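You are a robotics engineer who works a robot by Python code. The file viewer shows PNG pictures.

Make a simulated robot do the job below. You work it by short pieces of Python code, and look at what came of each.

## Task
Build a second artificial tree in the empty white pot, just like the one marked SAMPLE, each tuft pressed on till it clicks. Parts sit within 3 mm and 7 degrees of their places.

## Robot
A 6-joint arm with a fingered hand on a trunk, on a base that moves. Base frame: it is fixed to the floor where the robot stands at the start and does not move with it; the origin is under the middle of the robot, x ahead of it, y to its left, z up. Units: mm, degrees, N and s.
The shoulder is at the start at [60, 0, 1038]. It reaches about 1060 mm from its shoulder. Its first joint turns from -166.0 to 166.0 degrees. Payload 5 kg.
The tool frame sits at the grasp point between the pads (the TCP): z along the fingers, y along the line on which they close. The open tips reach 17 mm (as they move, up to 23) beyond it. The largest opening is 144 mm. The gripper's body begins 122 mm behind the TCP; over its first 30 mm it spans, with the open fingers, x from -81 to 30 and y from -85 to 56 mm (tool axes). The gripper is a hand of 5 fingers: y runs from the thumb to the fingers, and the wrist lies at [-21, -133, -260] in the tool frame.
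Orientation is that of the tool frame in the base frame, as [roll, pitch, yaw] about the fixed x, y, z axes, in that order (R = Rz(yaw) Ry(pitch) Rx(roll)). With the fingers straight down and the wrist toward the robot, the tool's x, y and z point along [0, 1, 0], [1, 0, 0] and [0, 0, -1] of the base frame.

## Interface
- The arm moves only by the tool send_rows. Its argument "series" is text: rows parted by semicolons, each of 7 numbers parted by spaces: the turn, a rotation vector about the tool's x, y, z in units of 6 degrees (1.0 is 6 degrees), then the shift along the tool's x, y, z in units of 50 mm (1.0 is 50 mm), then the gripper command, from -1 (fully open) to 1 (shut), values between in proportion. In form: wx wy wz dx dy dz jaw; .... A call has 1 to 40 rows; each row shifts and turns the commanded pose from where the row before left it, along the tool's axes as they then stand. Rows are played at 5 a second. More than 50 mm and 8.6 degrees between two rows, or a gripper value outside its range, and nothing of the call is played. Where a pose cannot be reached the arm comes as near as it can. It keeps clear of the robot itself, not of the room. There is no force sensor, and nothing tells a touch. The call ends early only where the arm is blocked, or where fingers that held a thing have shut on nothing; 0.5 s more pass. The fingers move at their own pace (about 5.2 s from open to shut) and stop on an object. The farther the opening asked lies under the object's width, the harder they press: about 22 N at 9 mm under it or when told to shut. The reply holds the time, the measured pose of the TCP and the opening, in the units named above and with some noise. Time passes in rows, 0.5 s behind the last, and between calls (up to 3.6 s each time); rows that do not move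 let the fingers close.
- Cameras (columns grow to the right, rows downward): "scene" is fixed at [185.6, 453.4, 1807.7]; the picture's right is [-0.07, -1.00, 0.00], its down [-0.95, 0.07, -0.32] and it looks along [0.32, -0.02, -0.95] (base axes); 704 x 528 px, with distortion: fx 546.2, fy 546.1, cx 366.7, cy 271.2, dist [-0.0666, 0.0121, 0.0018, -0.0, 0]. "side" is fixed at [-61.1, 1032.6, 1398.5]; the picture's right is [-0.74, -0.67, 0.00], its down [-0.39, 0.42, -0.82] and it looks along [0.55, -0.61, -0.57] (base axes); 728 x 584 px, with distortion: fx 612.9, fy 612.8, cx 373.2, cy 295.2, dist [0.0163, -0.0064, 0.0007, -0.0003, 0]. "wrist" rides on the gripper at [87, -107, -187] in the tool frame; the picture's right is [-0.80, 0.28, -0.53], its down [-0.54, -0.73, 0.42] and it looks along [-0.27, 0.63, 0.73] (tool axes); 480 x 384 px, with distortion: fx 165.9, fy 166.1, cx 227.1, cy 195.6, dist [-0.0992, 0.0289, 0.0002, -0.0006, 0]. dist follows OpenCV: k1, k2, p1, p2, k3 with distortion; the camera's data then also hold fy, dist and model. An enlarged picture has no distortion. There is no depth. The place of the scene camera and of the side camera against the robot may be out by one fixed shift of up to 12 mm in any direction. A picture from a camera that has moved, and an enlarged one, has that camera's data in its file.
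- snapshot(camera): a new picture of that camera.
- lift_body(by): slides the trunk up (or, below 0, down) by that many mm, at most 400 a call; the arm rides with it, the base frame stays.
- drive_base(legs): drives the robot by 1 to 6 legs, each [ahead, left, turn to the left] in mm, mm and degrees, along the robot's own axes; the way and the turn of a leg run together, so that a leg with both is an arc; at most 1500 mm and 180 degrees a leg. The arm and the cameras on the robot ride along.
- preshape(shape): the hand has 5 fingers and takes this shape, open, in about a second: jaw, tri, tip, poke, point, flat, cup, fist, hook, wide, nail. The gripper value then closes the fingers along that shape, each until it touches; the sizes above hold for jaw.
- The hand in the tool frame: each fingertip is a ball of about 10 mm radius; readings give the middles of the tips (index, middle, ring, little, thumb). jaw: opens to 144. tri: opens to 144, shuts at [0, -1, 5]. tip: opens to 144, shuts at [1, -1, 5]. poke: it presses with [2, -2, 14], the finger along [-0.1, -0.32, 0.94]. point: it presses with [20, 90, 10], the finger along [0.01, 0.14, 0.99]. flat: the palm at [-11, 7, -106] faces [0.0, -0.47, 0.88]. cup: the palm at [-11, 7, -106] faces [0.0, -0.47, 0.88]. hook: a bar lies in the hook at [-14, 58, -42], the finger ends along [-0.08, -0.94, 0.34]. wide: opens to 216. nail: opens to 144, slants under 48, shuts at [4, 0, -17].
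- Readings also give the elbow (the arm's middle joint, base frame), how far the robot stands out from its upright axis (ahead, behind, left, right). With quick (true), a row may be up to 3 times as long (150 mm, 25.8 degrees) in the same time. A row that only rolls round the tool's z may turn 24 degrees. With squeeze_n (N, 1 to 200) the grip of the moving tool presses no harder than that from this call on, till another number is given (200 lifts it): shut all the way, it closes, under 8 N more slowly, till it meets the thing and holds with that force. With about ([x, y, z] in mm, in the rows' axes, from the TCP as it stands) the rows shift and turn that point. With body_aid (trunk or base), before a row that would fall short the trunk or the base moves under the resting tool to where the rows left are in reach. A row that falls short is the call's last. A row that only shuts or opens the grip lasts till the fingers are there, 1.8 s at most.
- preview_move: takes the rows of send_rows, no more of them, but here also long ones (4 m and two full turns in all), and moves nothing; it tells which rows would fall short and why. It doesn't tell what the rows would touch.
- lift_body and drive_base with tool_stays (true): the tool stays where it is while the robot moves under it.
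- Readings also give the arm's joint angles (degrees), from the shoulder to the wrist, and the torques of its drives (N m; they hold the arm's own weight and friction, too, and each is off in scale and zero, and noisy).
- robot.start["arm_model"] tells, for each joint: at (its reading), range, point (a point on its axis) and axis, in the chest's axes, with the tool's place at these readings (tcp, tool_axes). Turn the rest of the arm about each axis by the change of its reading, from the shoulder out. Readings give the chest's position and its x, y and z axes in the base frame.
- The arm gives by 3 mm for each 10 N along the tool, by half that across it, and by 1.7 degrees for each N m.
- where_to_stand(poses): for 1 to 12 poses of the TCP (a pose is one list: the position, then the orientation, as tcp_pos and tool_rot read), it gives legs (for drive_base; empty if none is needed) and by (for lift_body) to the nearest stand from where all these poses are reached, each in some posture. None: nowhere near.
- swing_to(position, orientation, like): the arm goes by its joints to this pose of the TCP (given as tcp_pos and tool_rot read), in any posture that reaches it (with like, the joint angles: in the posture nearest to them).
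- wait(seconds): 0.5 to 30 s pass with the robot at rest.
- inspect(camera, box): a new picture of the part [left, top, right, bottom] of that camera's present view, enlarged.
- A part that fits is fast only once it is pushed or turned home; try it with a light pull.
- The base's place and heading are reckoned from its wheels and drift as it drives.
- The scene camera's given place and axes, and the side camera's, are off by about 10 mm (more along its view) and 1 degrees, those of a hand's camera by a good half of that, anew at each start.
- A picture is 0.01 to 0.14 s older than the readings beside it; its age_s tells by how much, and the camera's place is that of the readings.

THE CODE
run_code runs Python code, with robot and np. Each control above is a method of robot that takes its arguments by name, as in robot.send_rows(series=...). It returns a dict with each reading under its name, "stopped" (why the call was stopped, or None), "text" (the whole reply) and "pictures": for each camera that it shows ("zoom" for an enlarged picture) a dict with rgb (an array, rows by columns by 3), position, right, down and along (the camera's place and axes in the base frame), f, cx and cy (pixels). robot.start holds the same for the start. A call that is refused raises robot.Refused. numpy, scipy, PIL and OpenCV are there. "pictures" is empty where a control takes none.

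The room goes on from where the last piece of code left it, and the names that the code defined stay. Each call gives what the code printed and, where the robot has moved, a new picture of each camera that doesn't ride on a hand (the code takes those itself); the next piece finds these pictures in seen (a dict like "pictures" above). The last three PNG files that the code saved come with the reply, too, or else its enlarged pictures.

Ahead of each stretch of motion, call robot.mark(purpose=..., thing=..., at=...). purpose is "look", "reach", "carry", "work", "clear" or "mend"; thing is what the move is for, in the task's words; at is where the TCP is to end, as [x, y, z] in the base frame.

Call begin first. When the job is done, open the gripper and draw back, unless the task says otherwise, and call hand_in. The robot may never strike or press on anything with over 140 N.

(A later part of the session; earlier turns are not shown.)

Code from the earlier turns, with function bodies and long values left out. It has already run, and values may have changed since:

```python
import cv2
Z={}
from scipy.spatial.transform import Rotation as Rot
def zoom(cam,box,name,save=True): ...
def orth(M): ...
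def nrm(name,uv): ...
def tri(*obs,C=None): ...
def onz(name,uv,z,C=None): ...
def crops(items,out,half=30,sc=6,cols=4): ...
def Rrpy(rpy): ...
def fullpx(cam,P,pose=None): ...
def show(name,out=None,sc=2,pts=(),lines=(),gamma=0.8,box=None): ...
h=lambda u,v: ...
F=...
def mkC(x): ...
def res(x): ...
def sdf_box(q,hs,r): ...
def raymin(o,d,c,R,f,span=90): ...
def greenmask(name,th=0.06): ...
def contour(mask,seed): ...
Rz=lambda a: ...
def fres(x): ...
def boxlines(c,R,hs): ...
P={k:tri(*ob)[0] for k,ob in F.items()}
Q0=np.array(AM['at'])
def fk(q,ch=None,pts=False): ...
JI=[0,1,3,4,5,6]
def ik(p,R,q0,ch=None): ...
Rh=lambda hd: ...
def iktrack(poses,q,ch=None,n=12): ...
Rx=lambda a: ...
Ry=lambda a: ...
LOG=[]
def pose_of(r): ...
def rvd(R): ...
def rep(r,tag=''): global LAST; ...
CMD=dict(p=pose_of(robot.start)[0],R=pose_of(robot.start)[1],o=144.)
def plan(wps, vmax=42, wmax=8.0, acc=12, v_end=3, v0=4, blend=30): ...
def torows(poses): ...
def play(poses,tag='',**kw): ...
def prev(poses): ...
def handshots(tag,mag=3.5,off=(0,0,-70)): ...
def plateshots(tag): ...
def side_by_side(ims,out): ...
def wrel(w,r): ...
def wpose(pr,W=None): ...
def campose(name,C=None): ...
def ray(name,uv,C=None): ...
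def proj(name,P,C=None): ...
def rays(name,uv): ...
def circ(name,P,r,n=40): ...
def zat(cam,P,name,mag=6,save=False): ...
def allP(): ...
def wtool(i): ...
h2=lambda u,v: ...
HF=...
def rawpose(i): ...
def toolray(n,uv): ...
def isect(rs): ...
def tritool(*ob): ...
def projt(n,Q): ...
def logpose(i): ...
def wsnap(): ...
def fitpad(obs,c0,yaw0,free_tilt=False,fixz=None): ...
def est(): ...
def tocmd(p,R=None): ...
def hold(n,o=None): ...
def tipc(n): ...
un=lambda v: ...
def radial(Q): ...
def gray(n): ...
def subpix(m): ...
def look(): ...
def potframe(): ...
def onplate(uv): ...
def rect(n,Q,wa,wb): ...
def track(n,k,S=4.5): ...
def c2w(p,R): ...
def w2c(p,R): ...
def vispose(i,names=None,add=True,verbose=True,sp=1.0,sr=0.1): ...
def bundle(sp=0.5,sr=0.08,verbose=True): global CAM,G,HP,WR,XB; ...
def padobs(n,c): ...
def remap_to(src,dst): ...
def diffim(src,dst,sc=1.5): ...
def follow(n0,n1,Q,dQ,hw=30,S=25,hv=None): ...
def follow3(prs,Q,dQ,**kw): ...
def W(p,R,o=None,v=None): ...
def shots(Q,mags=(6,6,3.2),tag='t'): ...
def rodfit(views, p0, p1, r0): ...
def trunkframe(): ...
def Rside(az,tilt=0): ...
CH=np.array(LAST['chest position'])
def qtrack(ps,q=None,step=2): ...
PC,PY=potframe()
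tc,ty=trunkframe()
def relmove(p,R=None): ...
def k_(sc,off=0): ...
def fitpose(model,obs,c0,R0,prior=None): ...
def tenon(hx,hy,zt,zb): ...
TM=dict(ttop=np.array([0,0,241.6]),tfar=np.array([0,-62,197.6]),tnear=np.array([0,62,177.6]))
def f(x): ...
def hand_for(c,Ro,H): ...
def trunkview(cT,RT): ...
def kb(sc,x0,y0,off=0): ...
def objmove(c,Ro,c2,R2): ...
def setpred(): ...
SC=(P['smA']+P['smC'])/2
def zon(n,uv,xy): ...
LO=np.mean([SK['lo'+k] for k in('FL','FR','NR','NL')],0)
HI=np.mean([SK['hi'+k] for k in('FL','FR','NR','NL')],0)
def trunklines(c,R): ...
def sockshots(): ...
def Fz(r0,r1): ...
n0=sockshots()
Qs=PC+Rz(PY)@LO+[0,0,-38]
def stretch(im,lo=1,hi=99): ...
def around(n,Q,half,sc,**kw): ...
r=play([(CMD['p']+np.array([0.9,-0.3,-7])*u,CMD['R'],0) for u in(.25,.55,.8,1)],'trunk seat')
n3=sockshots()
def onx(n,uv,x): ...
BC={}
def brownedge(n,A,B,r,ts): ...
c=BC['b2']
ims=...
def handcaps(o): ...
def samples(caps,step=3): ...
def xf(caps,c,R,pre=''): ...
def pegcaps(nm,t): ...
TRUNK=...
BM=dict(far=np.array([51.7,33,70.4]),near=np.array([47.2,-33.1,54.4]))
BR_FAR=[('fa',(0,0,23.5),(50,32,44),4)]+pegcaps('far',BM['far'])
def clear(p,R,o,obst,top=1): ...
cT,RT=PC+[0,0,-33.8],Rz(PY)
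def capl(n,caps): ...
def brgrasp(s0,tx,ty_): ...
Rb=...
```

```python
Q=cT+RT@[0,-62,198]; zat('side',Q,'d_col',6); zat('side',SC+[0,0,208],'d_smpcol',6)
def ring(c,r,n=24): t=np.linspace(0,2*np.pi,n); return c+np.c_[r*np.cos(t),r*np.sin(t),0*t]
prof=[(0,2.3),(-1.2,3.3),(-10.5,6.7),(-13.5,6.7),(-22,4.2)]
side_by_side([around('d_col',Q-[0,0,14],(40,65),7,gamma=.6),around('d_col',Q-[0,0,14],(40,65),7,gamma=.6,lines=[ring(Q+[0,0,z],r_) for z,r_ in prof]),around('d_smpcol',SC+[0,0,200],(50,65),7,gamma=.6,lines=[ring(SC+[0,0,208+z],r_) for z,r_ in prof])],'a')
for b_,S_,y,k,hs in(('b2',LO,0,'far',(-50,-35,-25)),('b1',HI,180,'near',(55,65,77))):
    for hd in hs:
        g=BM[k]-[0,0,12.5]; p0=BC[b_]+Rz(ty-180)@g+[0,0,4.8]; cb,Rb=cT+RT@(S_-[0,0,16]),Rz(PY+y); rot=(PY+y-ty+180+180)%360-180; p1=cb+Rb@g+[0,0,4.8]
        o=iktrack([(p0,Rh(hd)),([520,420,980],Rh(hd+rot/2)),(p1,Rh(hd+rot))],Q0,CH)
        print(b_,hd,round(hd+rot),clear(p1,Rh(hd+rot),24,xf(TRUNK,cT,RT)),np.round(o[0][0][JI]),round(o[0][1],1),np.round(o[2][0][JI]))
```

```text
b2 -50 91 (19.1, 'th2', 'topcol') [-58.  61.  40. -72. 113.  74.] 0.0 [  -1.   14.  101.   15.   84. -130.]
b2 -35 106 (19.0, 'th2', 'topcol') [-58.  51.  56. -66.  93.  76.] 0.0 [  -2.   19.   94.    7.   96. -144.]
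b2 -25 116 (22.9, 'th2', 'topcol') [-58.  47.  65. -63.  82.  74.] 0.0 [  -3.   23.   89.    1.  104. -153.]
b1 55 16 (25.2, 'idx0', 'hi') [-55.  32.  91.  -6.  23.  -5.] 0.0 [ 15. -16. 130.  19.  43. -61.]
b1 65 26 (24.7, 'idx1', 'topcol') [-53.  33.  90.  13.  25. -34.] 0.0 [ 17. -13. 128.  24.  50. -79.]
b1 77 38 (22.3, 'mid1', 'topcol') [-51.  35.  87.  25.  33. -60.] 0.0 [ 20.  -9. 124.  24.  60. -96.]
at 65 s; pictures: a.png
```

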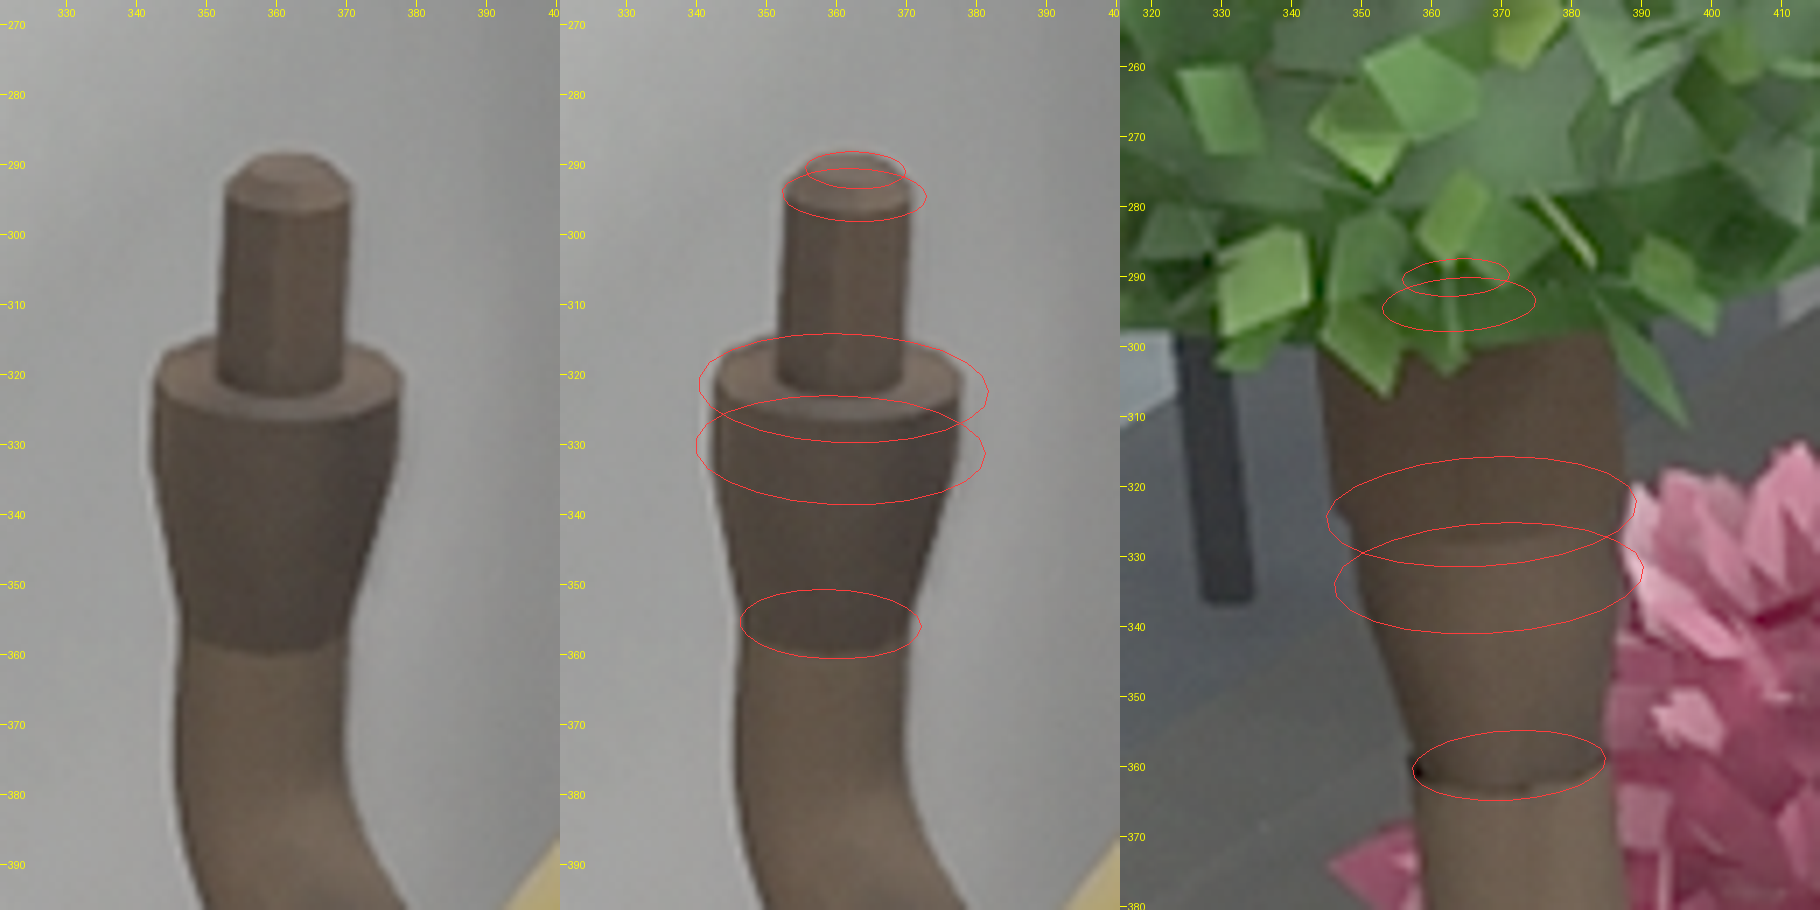

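```python
def slerp(Ra,Rb,u): return Rot.from_rotvec(np.radians(rvd(Rb@Ra.T))*u).as_matrix()@Ra
def pathclear(ps,obst,o=None,skip=0):
    print([(i,)+clear(*c2w(p,R),oo if o is None else o,obst) for i,(p,R,oo) in enumerate(ps) if i>=skip and clear(*c2w(p,R),oo if o is None else o,obst)[0]<35])
HD=-30; RB=Rh(HD)@Rx(-2.5); gB=P['b2far']-[0,0,12.3]-RB@[0.4,-1.0,4.6]
pc,Rc=c2w(CMD['p'],CMD['R'])
ps=plan([W(pc-Rc[:,2]*45+[0,0,25],Rc,30,14),W(pc-Rc[:,2]*45+[25,0,150],slerp(Rc,RB,.25),60),W(np.array([560,330,1090]),slerp(Rc,RB,.68),100)],vmax=42,blend=60,acc=9,v_end=6,v0=3)
prev(ps); q=qtrack(ps); pathclear(ps,xf(TRUNK,cT,RT))
for q_,e in iktrack([(gB+[0,0,90],RB),(gB,RB)],q,CH): print(np.round(q_),e)
```

```text
16 every row is in reach
fingertips at the last pose, as now bent (base frame): [[573.0, 339.0, 1092.0], [563.0, 319.0, 1080.0], [516.0, 267.0, 1153.0], [506.0, 252.0, 1151.0], [546.0, 341.0, 1087.0]]
0 [555. 143. 963.] [  29.   19.  144.   88.  102. -105.] 0.0 dq 1.0 wrist [333. -45. 926.]
2 [546. 121. 975.] [  34.   17.  144.   84.  102. -103.] 0.0 dq 2.0 wrist [324. -67. 938.]
4 [543. 108. 995.] [ 36.  12. 143.  82.  97. -96.] 0.0 dq 4.0 wrist [320. -81. 969.]
6 [ 553.  107. 1048.] [ 35.  -4. 141.  82.  79. -76.] 0.0 dq 12.0 wrist [ 328.  -79. 1069.]
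8 [ 563.  132. 1099.] [ 27. -18. 135.  72.  58. -50.] 0.0 dq 13.0 wrist [ 339.  -37. 1184.]
10 [ 562.  206. 1100.] [  8. -26. 132.  50.  33. -13.] 0.0 dq 22.0 wrist [ 347.   67. 1243.]
12 [ 559.  280. 1094.] [-14. -24. 125. -10.  31.  49.] 0.0 dq 30.0 wrist [ 358.  180. 1282.]
14 [ 558.  324. 1091.] [-25. -18. 119. -35.  42.  67.] 0.0 dq 8.0 wrist [ 367.  251. 1301.]
15 [ 558.  333. 1090.] [-28. -17. 117. -38.  45.  69.] 0.0 dq 4.0 wrist [ 369.  267. 1305.]
[(0, 8.7, 'th0', 't2'), (1, 14.4, 'th0', 't2'), (2, 23.2, 'th0', 't3'), (3, 28.9, 'th0', 'topcol')]
[-59.  46.   0.  54. -70.  98.  66.] 2.7959475533218225e-05
[-59.  49.   0.  61. -67.  88.  77.] 2.5238191965846717e-05
at 65 s; pictures: scene, side
```

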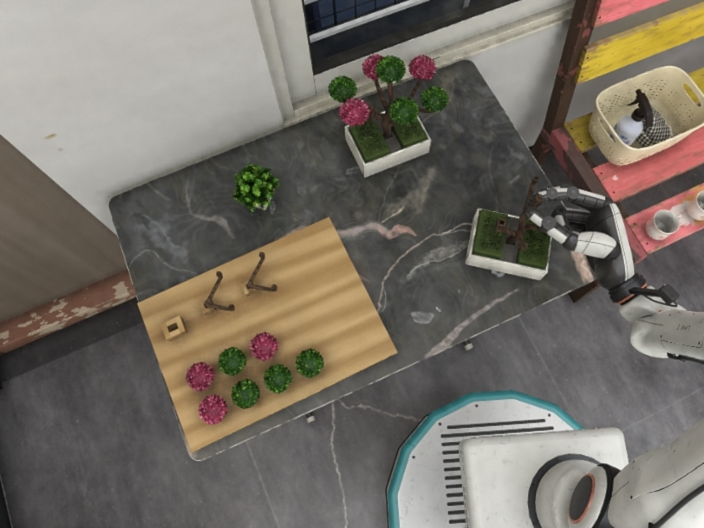

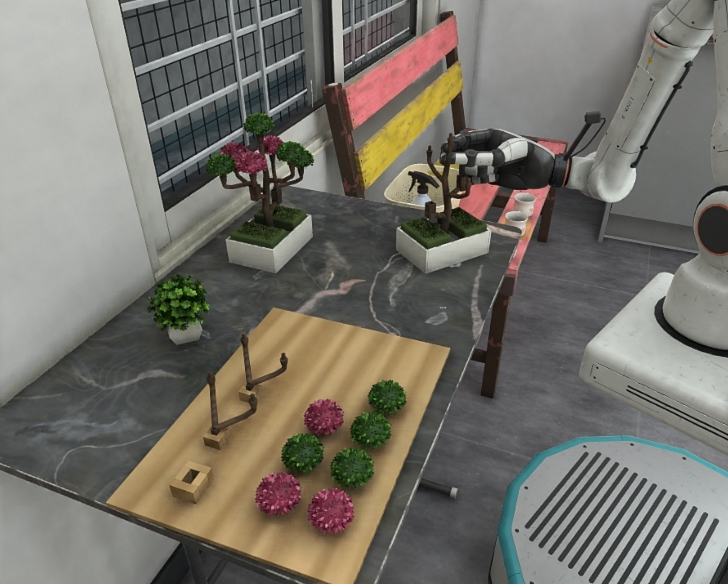

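```python
robot.mark(purpose='clear',thing='trunk',at=[560,330,1090])
r=play([(CMD['p']+[0,0,2],CMD['R'],0),(CMD['p']+[0,0,2],CMD['R'],28)],'open trunk')
assert r['opening']>22
pc,Rc=c2w(CMD['p'],CMD['R'])
ps=plan([W(pc-Rc[:,2]*45+[0,0,25],Rc,28,14),W(pc-Rc[:,2]*45+[25,0,150],slerp(Rc,RB,.25),28),W(np.array([560,330,1090]),slerp(Rc,RB,.68),28)],vmax=32,wmax=6.2,blend=60,acc=9,v_end=6,v0=3)
r=play(ps,'clear trunk'); look()
robot.mark(purpose='reach',thing='first branch',at=list(np.round(gB)))
r=rep(robot.preshape(shape='tip'),'tip'); print(r['fingertips']); CMD['o']=r['opening']
ps=plan([W(gB+[0,0,95],RB,26),W(gB+[0,0,30],RB,26,14)],vmax=30,wmax=6,blend=45,acc=8,v_end=1.5,v0=5)
r=play(ps,'over branch'); look(); print(r['fingertips'])
ns=shots(gB+[0,0,15],(4,0,5))
side_by_side([show(n,False,sc=1.25,lines=tipc(n),pts=[P[k] for k in('b2far','b2near','b1far','b1near')],gamma=.6) for n in ns],'a')
```

```text
[30] open trunk t=66.4 stop=None p=[558.6 145.4 962.1] dp=[ 1.46 -2.94  0.34] dR=[-0.27  0.    0.17] open=28.1 q=[  29.   20.    0.  143.   89.  101. -105.] ch=[1.2, 109.5, 988.1]
[31] clear trunk t=71.0 stop=None p=[ 558.2  331.5 1090.7] dp=[ 0.65 -1.89  0.24] dR=[0.02 0.31 0.29] open=28.1 q=[-27. -17.   0. 117. -36.  45.  67.] ch=[0.4, 108.3, 986.8]
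    vis[31] [ 560.94  331.16 1090.48] -pred [ 0.94  1.16  0.48 -0.04  0.01  0.01] sq2:2.3 sq3:0.5 sq4:3.9 sslot:0.4 stext:0.6
[32] tip t=71.9 stop=None p=[ 558.1  331.5 1090.7] dp=[ 0.55 -1.89  0.24] dR=[-0.06  0.36  0.09] open=132.8 q=[-27. -17.   0. 117. -36.  45.  67.] ch=[0.4, 108.3, 986.9]
[[1.9, 80.1, 3.9], [-13.2, -6.5, -60.9], [-34.9, -9.5, -78.5], [-51.9, -11.5, -87.8], [0.2, -80.5, 2.8]]
[33] over branch t=77.2 stop=None p=[551.2 647.5 858.9] dp=[ 0.08 -1.62 -1.62] dR=[-0.35 -0.22  0.  ] open=30.7 q=[-59.  47.   0.  60. -68.  91.  74.] ch=[0.7, 112.4, 987.6]
    vis[33] [552.35 646.06 859.63] -pred [-1.46  0.44 -0.28 -0.01 -0.07 -0.03] sq1:1.6 sq2:0.2 sq3:1.8 sq4:0.1 sslot:0.6 stext:1.0
[[7.0, 22.4, 5.1], [-18.0, -4.4, -65.7], [-35.4, -10.5, -78.1], [-51.5, -12.2, -87.1], [0.5, -24.4, 4.4]]
at 77 s; pictures: scene, side, a.png
```

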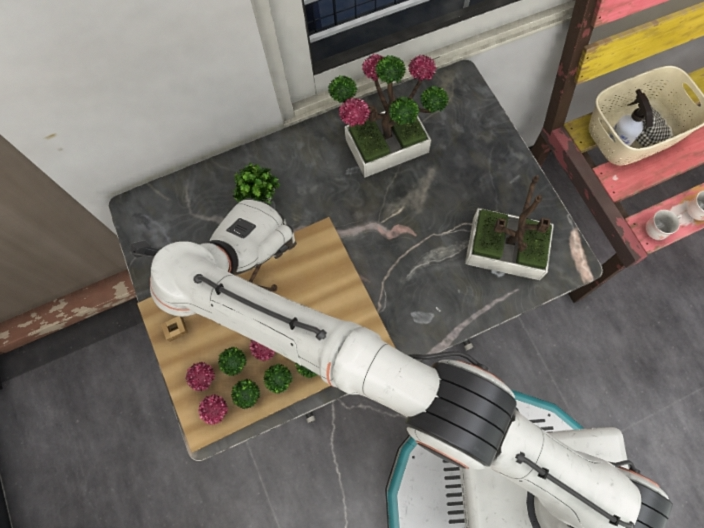

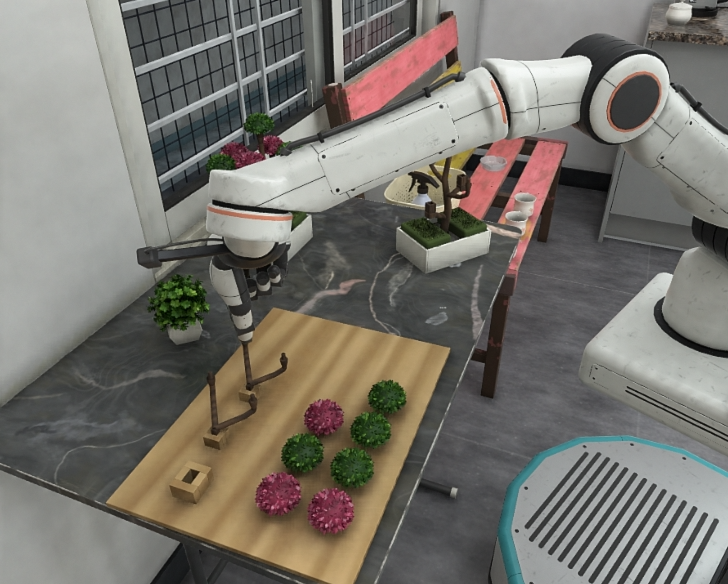

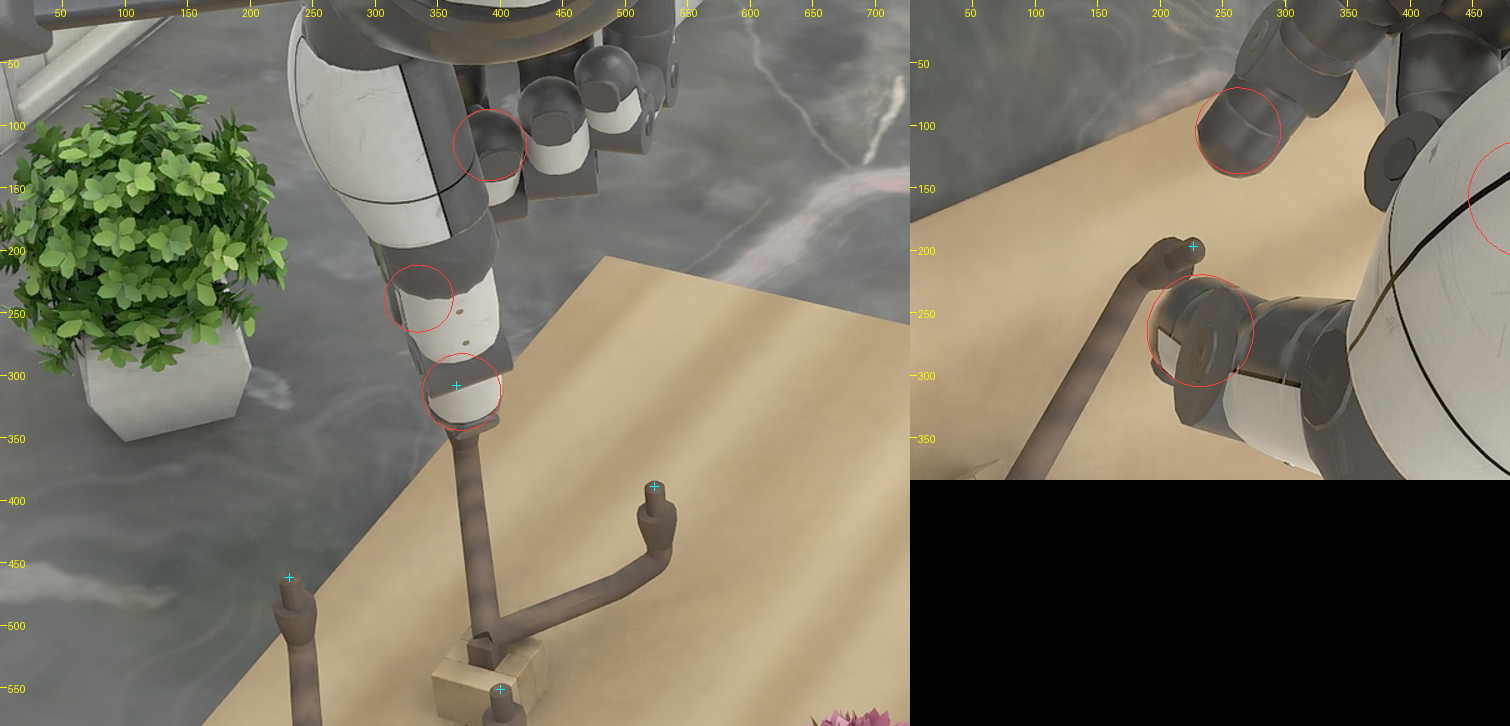

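```python
its=[]
for k in('b2far','b1far','b1near','b2NR'):
    zat('wrist',P[k],'w_%s_33'%k,6); its.append(('w_%s_33'%k,proj('w_%s_33'%k,P[k]))); print(k,its[-1][1])
crops(its,'a',half=24,sc=7)
ns=shots(cT+[0,0,170],(6,6,0),'tr'); side_by_side([show(n,False,sc=1.25,lines=trunklines(cT,RT),pts=[cT+RT@TM[k] for k in('ttop','tfar','tnear')],gamma=.6) for n in ns],'b')
```

```text
b2far [241.67 190.4 ]
b1far [251.08 183.77]
b1near [242.61 191.62]
b2NR [247.93 183.52]
at 77 s; pictures: a.png, b.png
```

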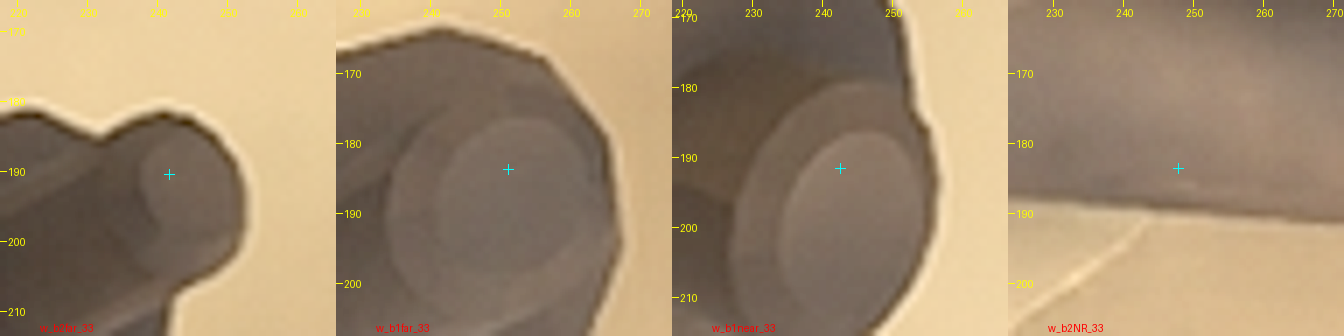

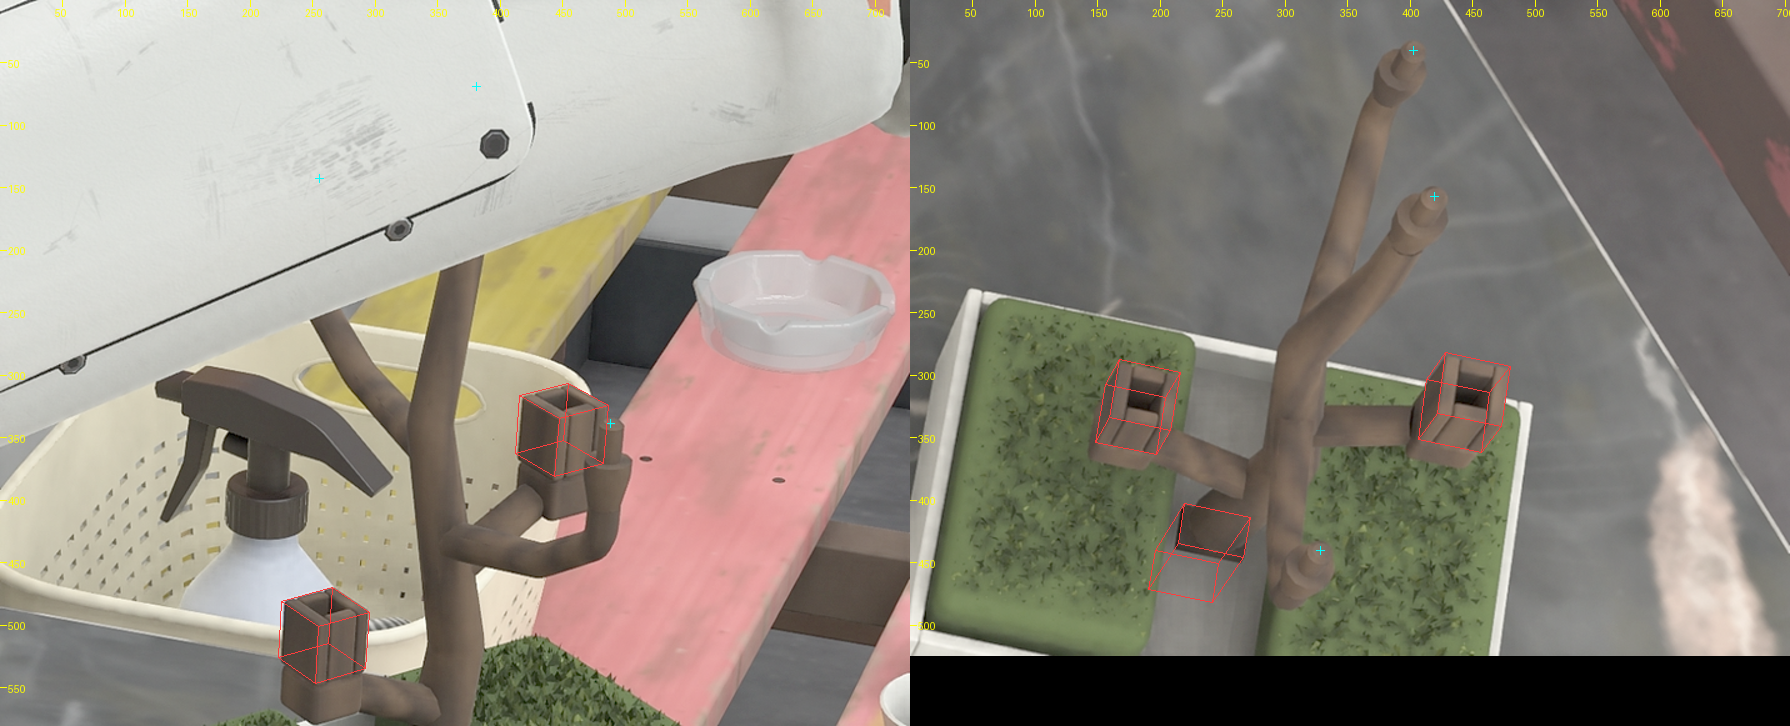

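```python
F['b2far'].append(('w_b2far_33',(244.5,192.8)));F['b1far'].append(('w_b1far_33',(252,187.5)));F['b1near'].append(('w_b1near_33',(244,199.8)))
for k in HF: HF[k]=[o for o in HF[k] if o[0]!='s_pl31']
oldPC=PC.copy(); bundle(sp=0.7); PC,PY=potframe(); tc,ty=trunkframe(); print(PC-oldPC); cT,RT=PC+[0,0,-33.8],Rz(PY)
PIN=np.array([3.3,-1.3,4.7]); RB=Rh(-33)@Rx(-2); gB=P['b2far']-[0,0,12.3]-RB@PIN
pt,Rt=relmove(gB,RB)
r=play(plan([(pt+[0,0,22],Rt,22),(pt,Rt,18)],vmax=6,wmax=2,acc=3,v0=2,v_end=1.2,blend=4),'at branch'); look(); print(r['fingertips'])
ns=shots(gB,(6,0,6))
side_by_side([show(n,False,sc=1.25,lines=tipc(n),pts=[P[k] for k in('b2far','b2near','b1far','b1near')],gamma=.6) for n in ns],'a')
p,R=logpose(len(LOG)-1); print(R.T@(P['b2far']-[0,0,12.3]-p))
```

```text
[('q1', 'd_pl9', 2.6), ('q1', 'd_pl15', 2.4), ('smD', 's_smp_pot', 2.1), ('q3', 's_pl33', 2.1), ('q1', 's_pl33', 1.9), (0, 'd_tips3', 1.9), ('potDb', 'd_pot', 1.8), ('q1', 's_pl7', 1.7), ('potD', 'd_pot', 1.6), (0, 'w_tips3', 1.6)]
cost 90.4 n 648 [-4.08 -0.28 11.34  0.55  0.17  0.57 -2.69  3.08 -1.68 -0.06 -0.02  0.56 -5.52  2.01  5.11 -0.74  5.97  4.01  0.18  0.19 -0.13 -0.07 -0.05 -0.  ]
2 [-0.97  0.27  0.31 -0.01 -0.05 -0.  ]
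3 [ 0.36  0.35  0.81  0.08  0.06 -0.05]
7 [ 0.83 -0.27  0.58 -0.01  0.06  0.06]
8 [ 0.69 -0.39  1.03  0.01  0.03  0.02]
9 [ 0.99 -0.38 -0.68  0.02  0.06  0.01]
10 [-0.54  0.47 -0.37 -0.03 -0.02  0.02]
11 [-0.21  0.66  0.43 -0.05 -0.    0.02]
13 [ 0.04 -0.25 -0.59  0.01 -0.01 -0.04]
14 [-0.14 -0.57  0.02  0.02 -0.01 -0.04]
15 [-0.11 -0.34 -0.31  0.11 -0.07 -0.02]
16 [-0.98 -0.02  0.14 -0.   -0.03  0.  ]
18 [ 0.74  0.17 -0.44 -0.1  -0.05  0.08]
33 [-0.57  0.29 -0.87 -0.03 -0.1  -0.02]
[-0.24 -0.06  0.2 ]
[34] at branch t=79.1 stop=None p=[549.7 642.1 831.1] dp=[-0.67 -4.16 -0.86] dR=[-0.05 -0.07  0.08] open=27.1 q=[-59.  49.   0.  61. -67.  90.  77.] ch=[0.7, 112.4, 987.6]
    vis[34] [551.62 641.8  830.52] -pred [-1.46 -0.94 -0.62  0.03 -0.07 -0.01] sq1:1.0 sq2:0.1 sq3:1.6 sq4:0.1 sslot:0.5 stext:0.7
[[7.5, 19.0, 3.5], [-19.1, -5.3, -68.8], [-35.6, -10.8, -81.0], [-52.5, -11.2, -88.0], [0.4, -12.1, 1.8]]
[ 4.81 -1.23  4.96]
at 79 s; pictures: scene, side, a.png
```

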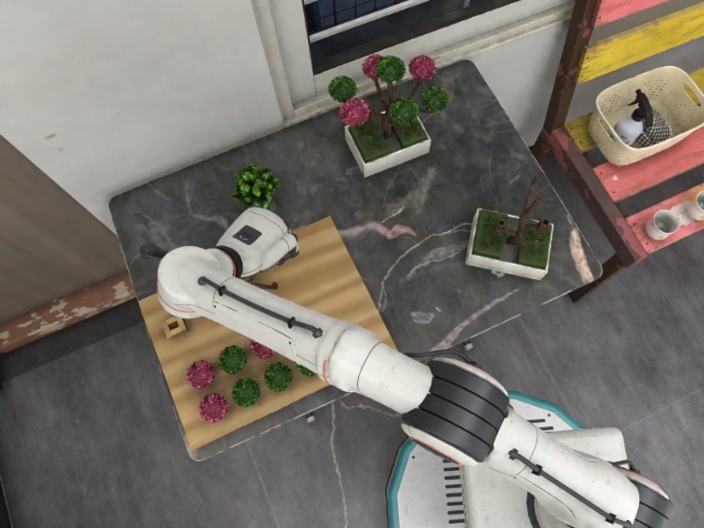

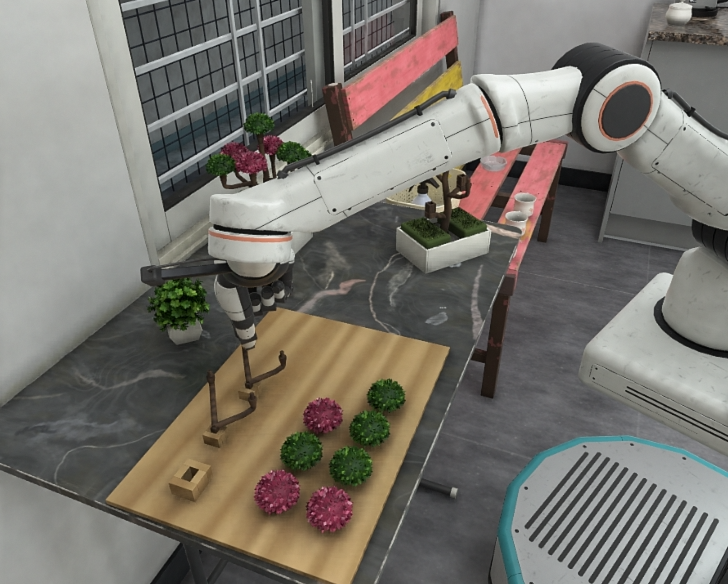

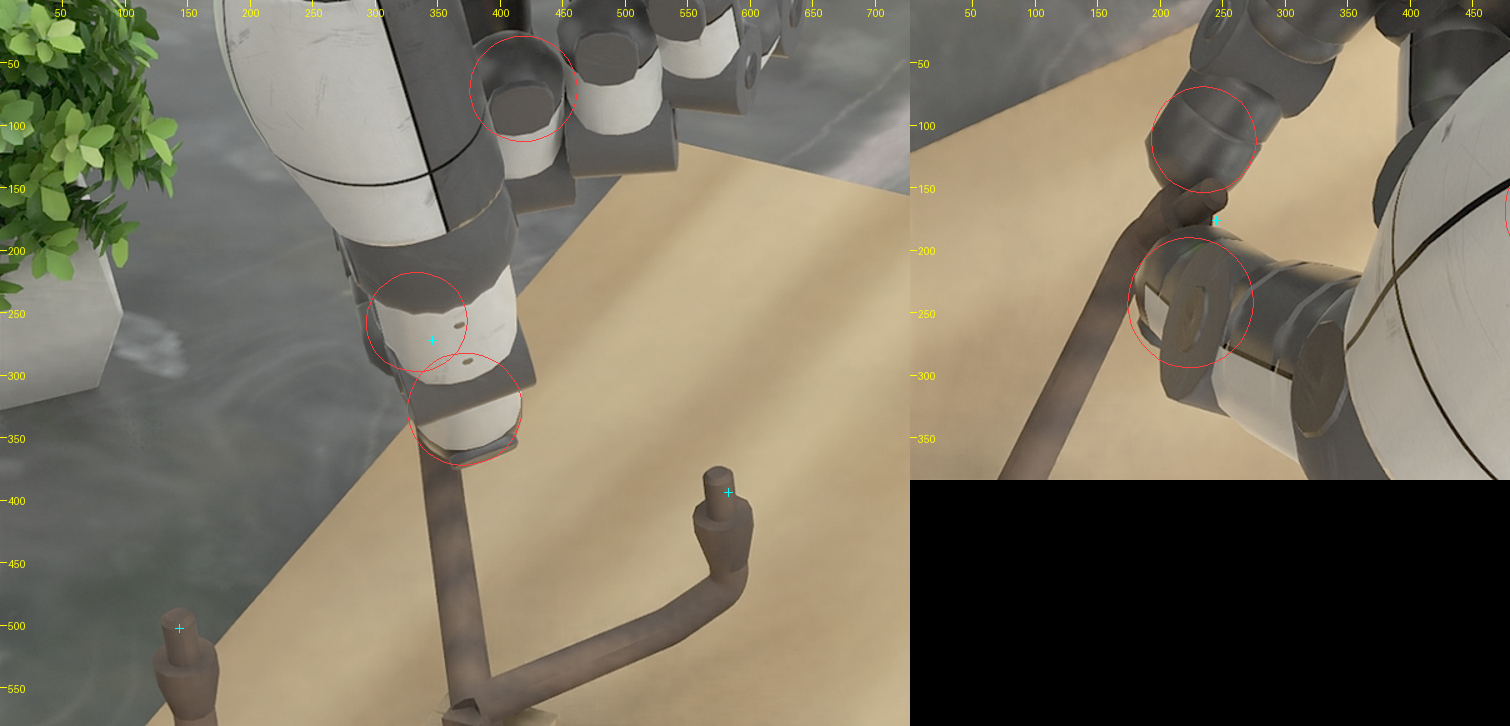

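```python
r=rep(robot.wait(seconds=0.5),'still'); look(); print(r['fingertips'],r['joint torques'],LOG[33]['r']['joint torques'],Fz(LOG[33]['r'],r))
ns=shots(gB-[15,-10,20],(4,0,4))
zat('side',[330,680,790],'d_tf35',3.3); zat('scene',[330,680,790],'s_tf35',4)
side_by_side([show(n,False,sc=1.4,lines=tipc(n),pts=[P[k] for k in('b2far','b2near','b1far','b1near','b2FL','b2NR','b2s1')],gamma=.6) for n in ns],'a')
side_by_side([diffim('d_tufts','d_tf35',1.2),diffim('s_tufts','s_tf35',1.2)],'b')
```

```text
[35] still t=79.8 stop=None p=[550.1 642.4 831.3] dp=[-0.27 -3.86 -0.66] dR=[ 0.04 -0.12  0.08] open=22.1 q=[-59.  49.   0.  61. -67.  90.  77.] ch=[0.7, 112.6, 987.7]
    vis[35] [551.62 642.15 830.59] -pred [-1.47 -0.58 -0.55  0.02 -0.07 -0.01] sq1:1.0 sq2:0.1 sq3:1.7 sq4:0.1 sslot:0.5 stext:0.7
[[4.9, 16.6, 3.0], [-13.6, -5.5, -80.4], [-35.7, -8.3, -89.7], [-51.9, -9.2, -98.6], [-1.7, -8.8, 2.1]] [1.21, -37.06, 0.67, -14.93, -3.16, -0.48, 0.29] [-0.35, -35.9, 0.5, -15.42, -2.87, -0.57, 0.28] [-0.63  1.74 -0.94]
at 80 s; pictures: scene, side, a.png, b.png
```

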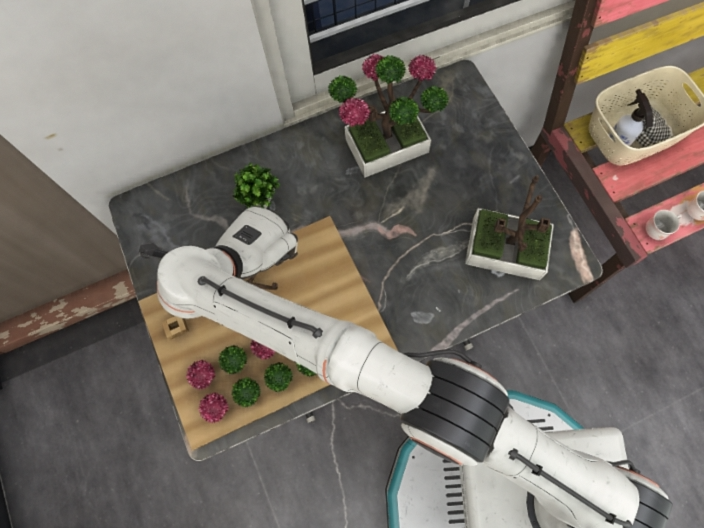

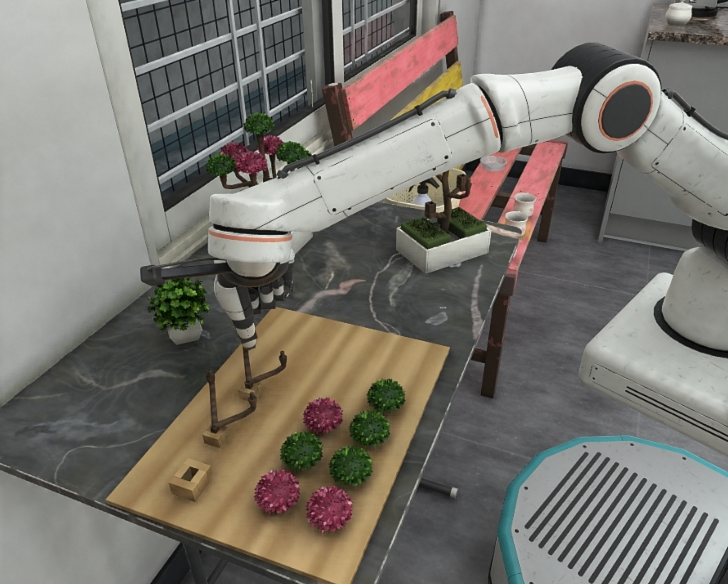

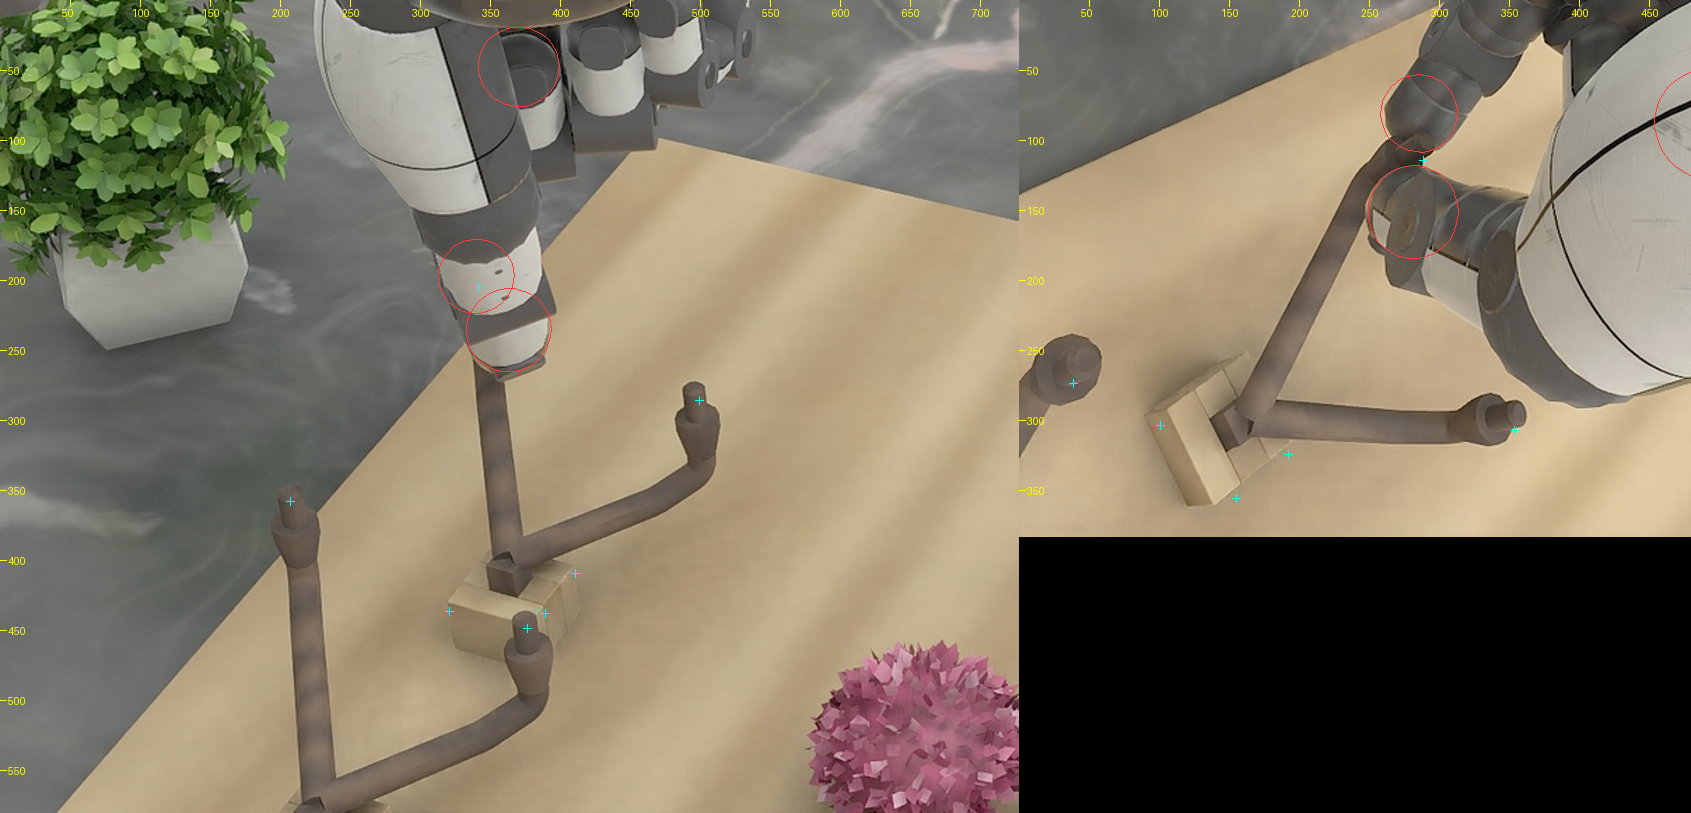

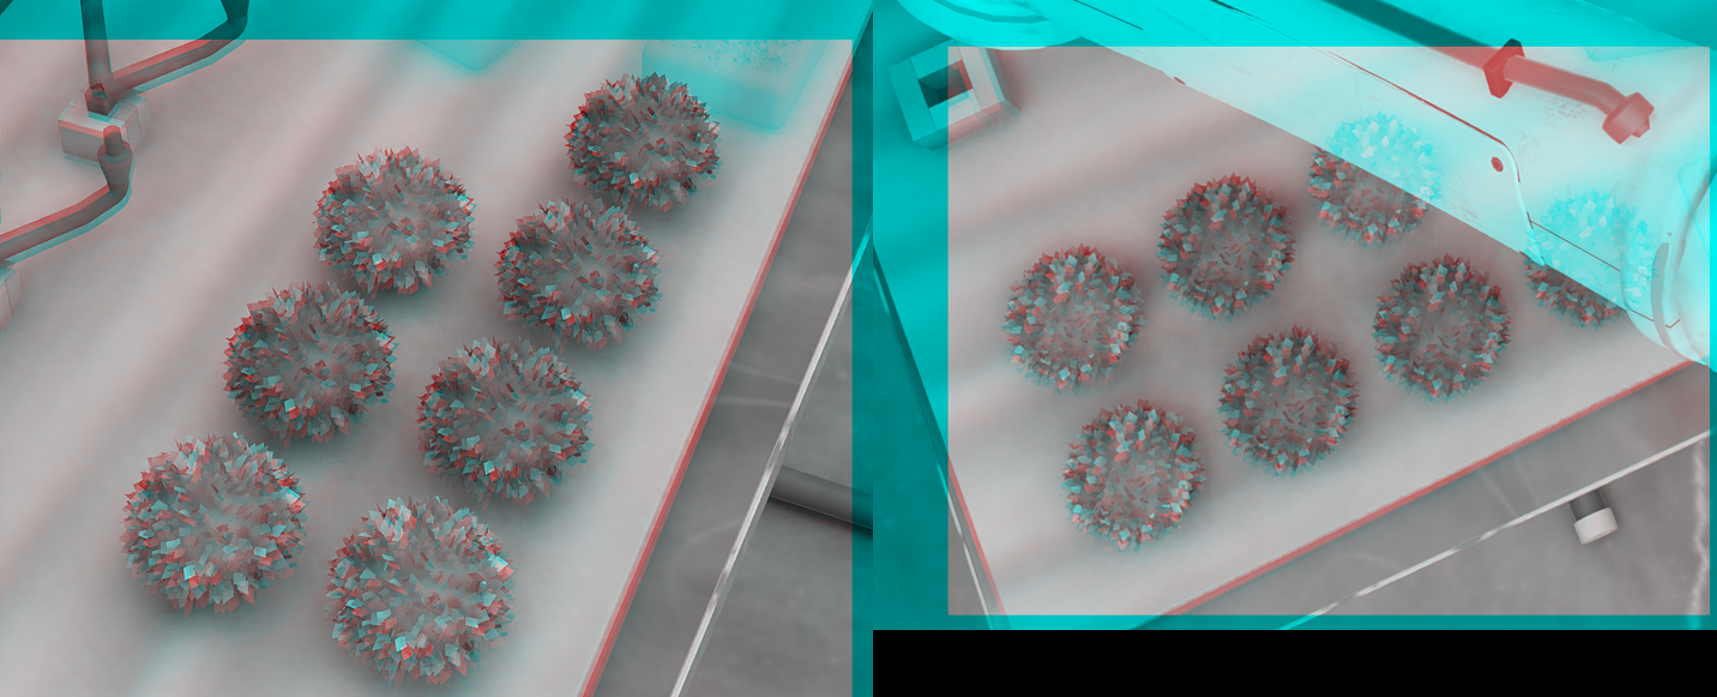

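```python
robot.mark(purpose='carry',thing='first branch',at=list(np.round(cT+RT@(LO+BM['far']-[0,0,24]))))
r=play(hold(1,0)+[(CMD['p']+[0,0,z],CMD['R'],0) for z in(1.5,4,7,9,10)],'lift branch',squeeze_n=16); look(); print(r['fingertips'],Fz(LOG[33]['r'],r))
ns=shots(gB-[15,-10,20],(4,0,4))
side_by_side([show(n,False,sc=1.4,lines=tipc(n),pts=[P[k] for k in('b2far','b2near','b1far','b1near','b2FL','b2NR','b2s1')],gamma=.6) for n in ns],'a')
side_by_side([diffim('d_t35','d_t36',1.4),diffim('w_t35','w_t36',1.8)],'b')
```

```text
[36] lift branch t=81.5 stop=None p=[550.3 644.3 840.8] dp=[-0.07 -1.96 -1.16] dR=[-0.05 -0.07  0.08] open=13.3 q=[-59.  48.   0.  60. -67.  91.  76.] ch=[0.6, 112.4, 987.6]
    vis[36] [551.79 642.81 840.8 ] -pred [-1.28  0.06 -0.34 -0.   -0.06 -0.02] sq1:1.2 sq2:0.2 sq3:1.6 sq4:0.0 sslot:0.5 stext:0.8
[[2.5, 15.1, 4.3], [-11.9, -4.3, -81.1], [-35.3, -6.9, -89.7], [-51.9, -9.2, -98.6], [-0.5, -6.1, 1.8]] [-1.77  0.31 -1.4 ]
at 82 s; pictures: scene, side, a.png, b.png
```

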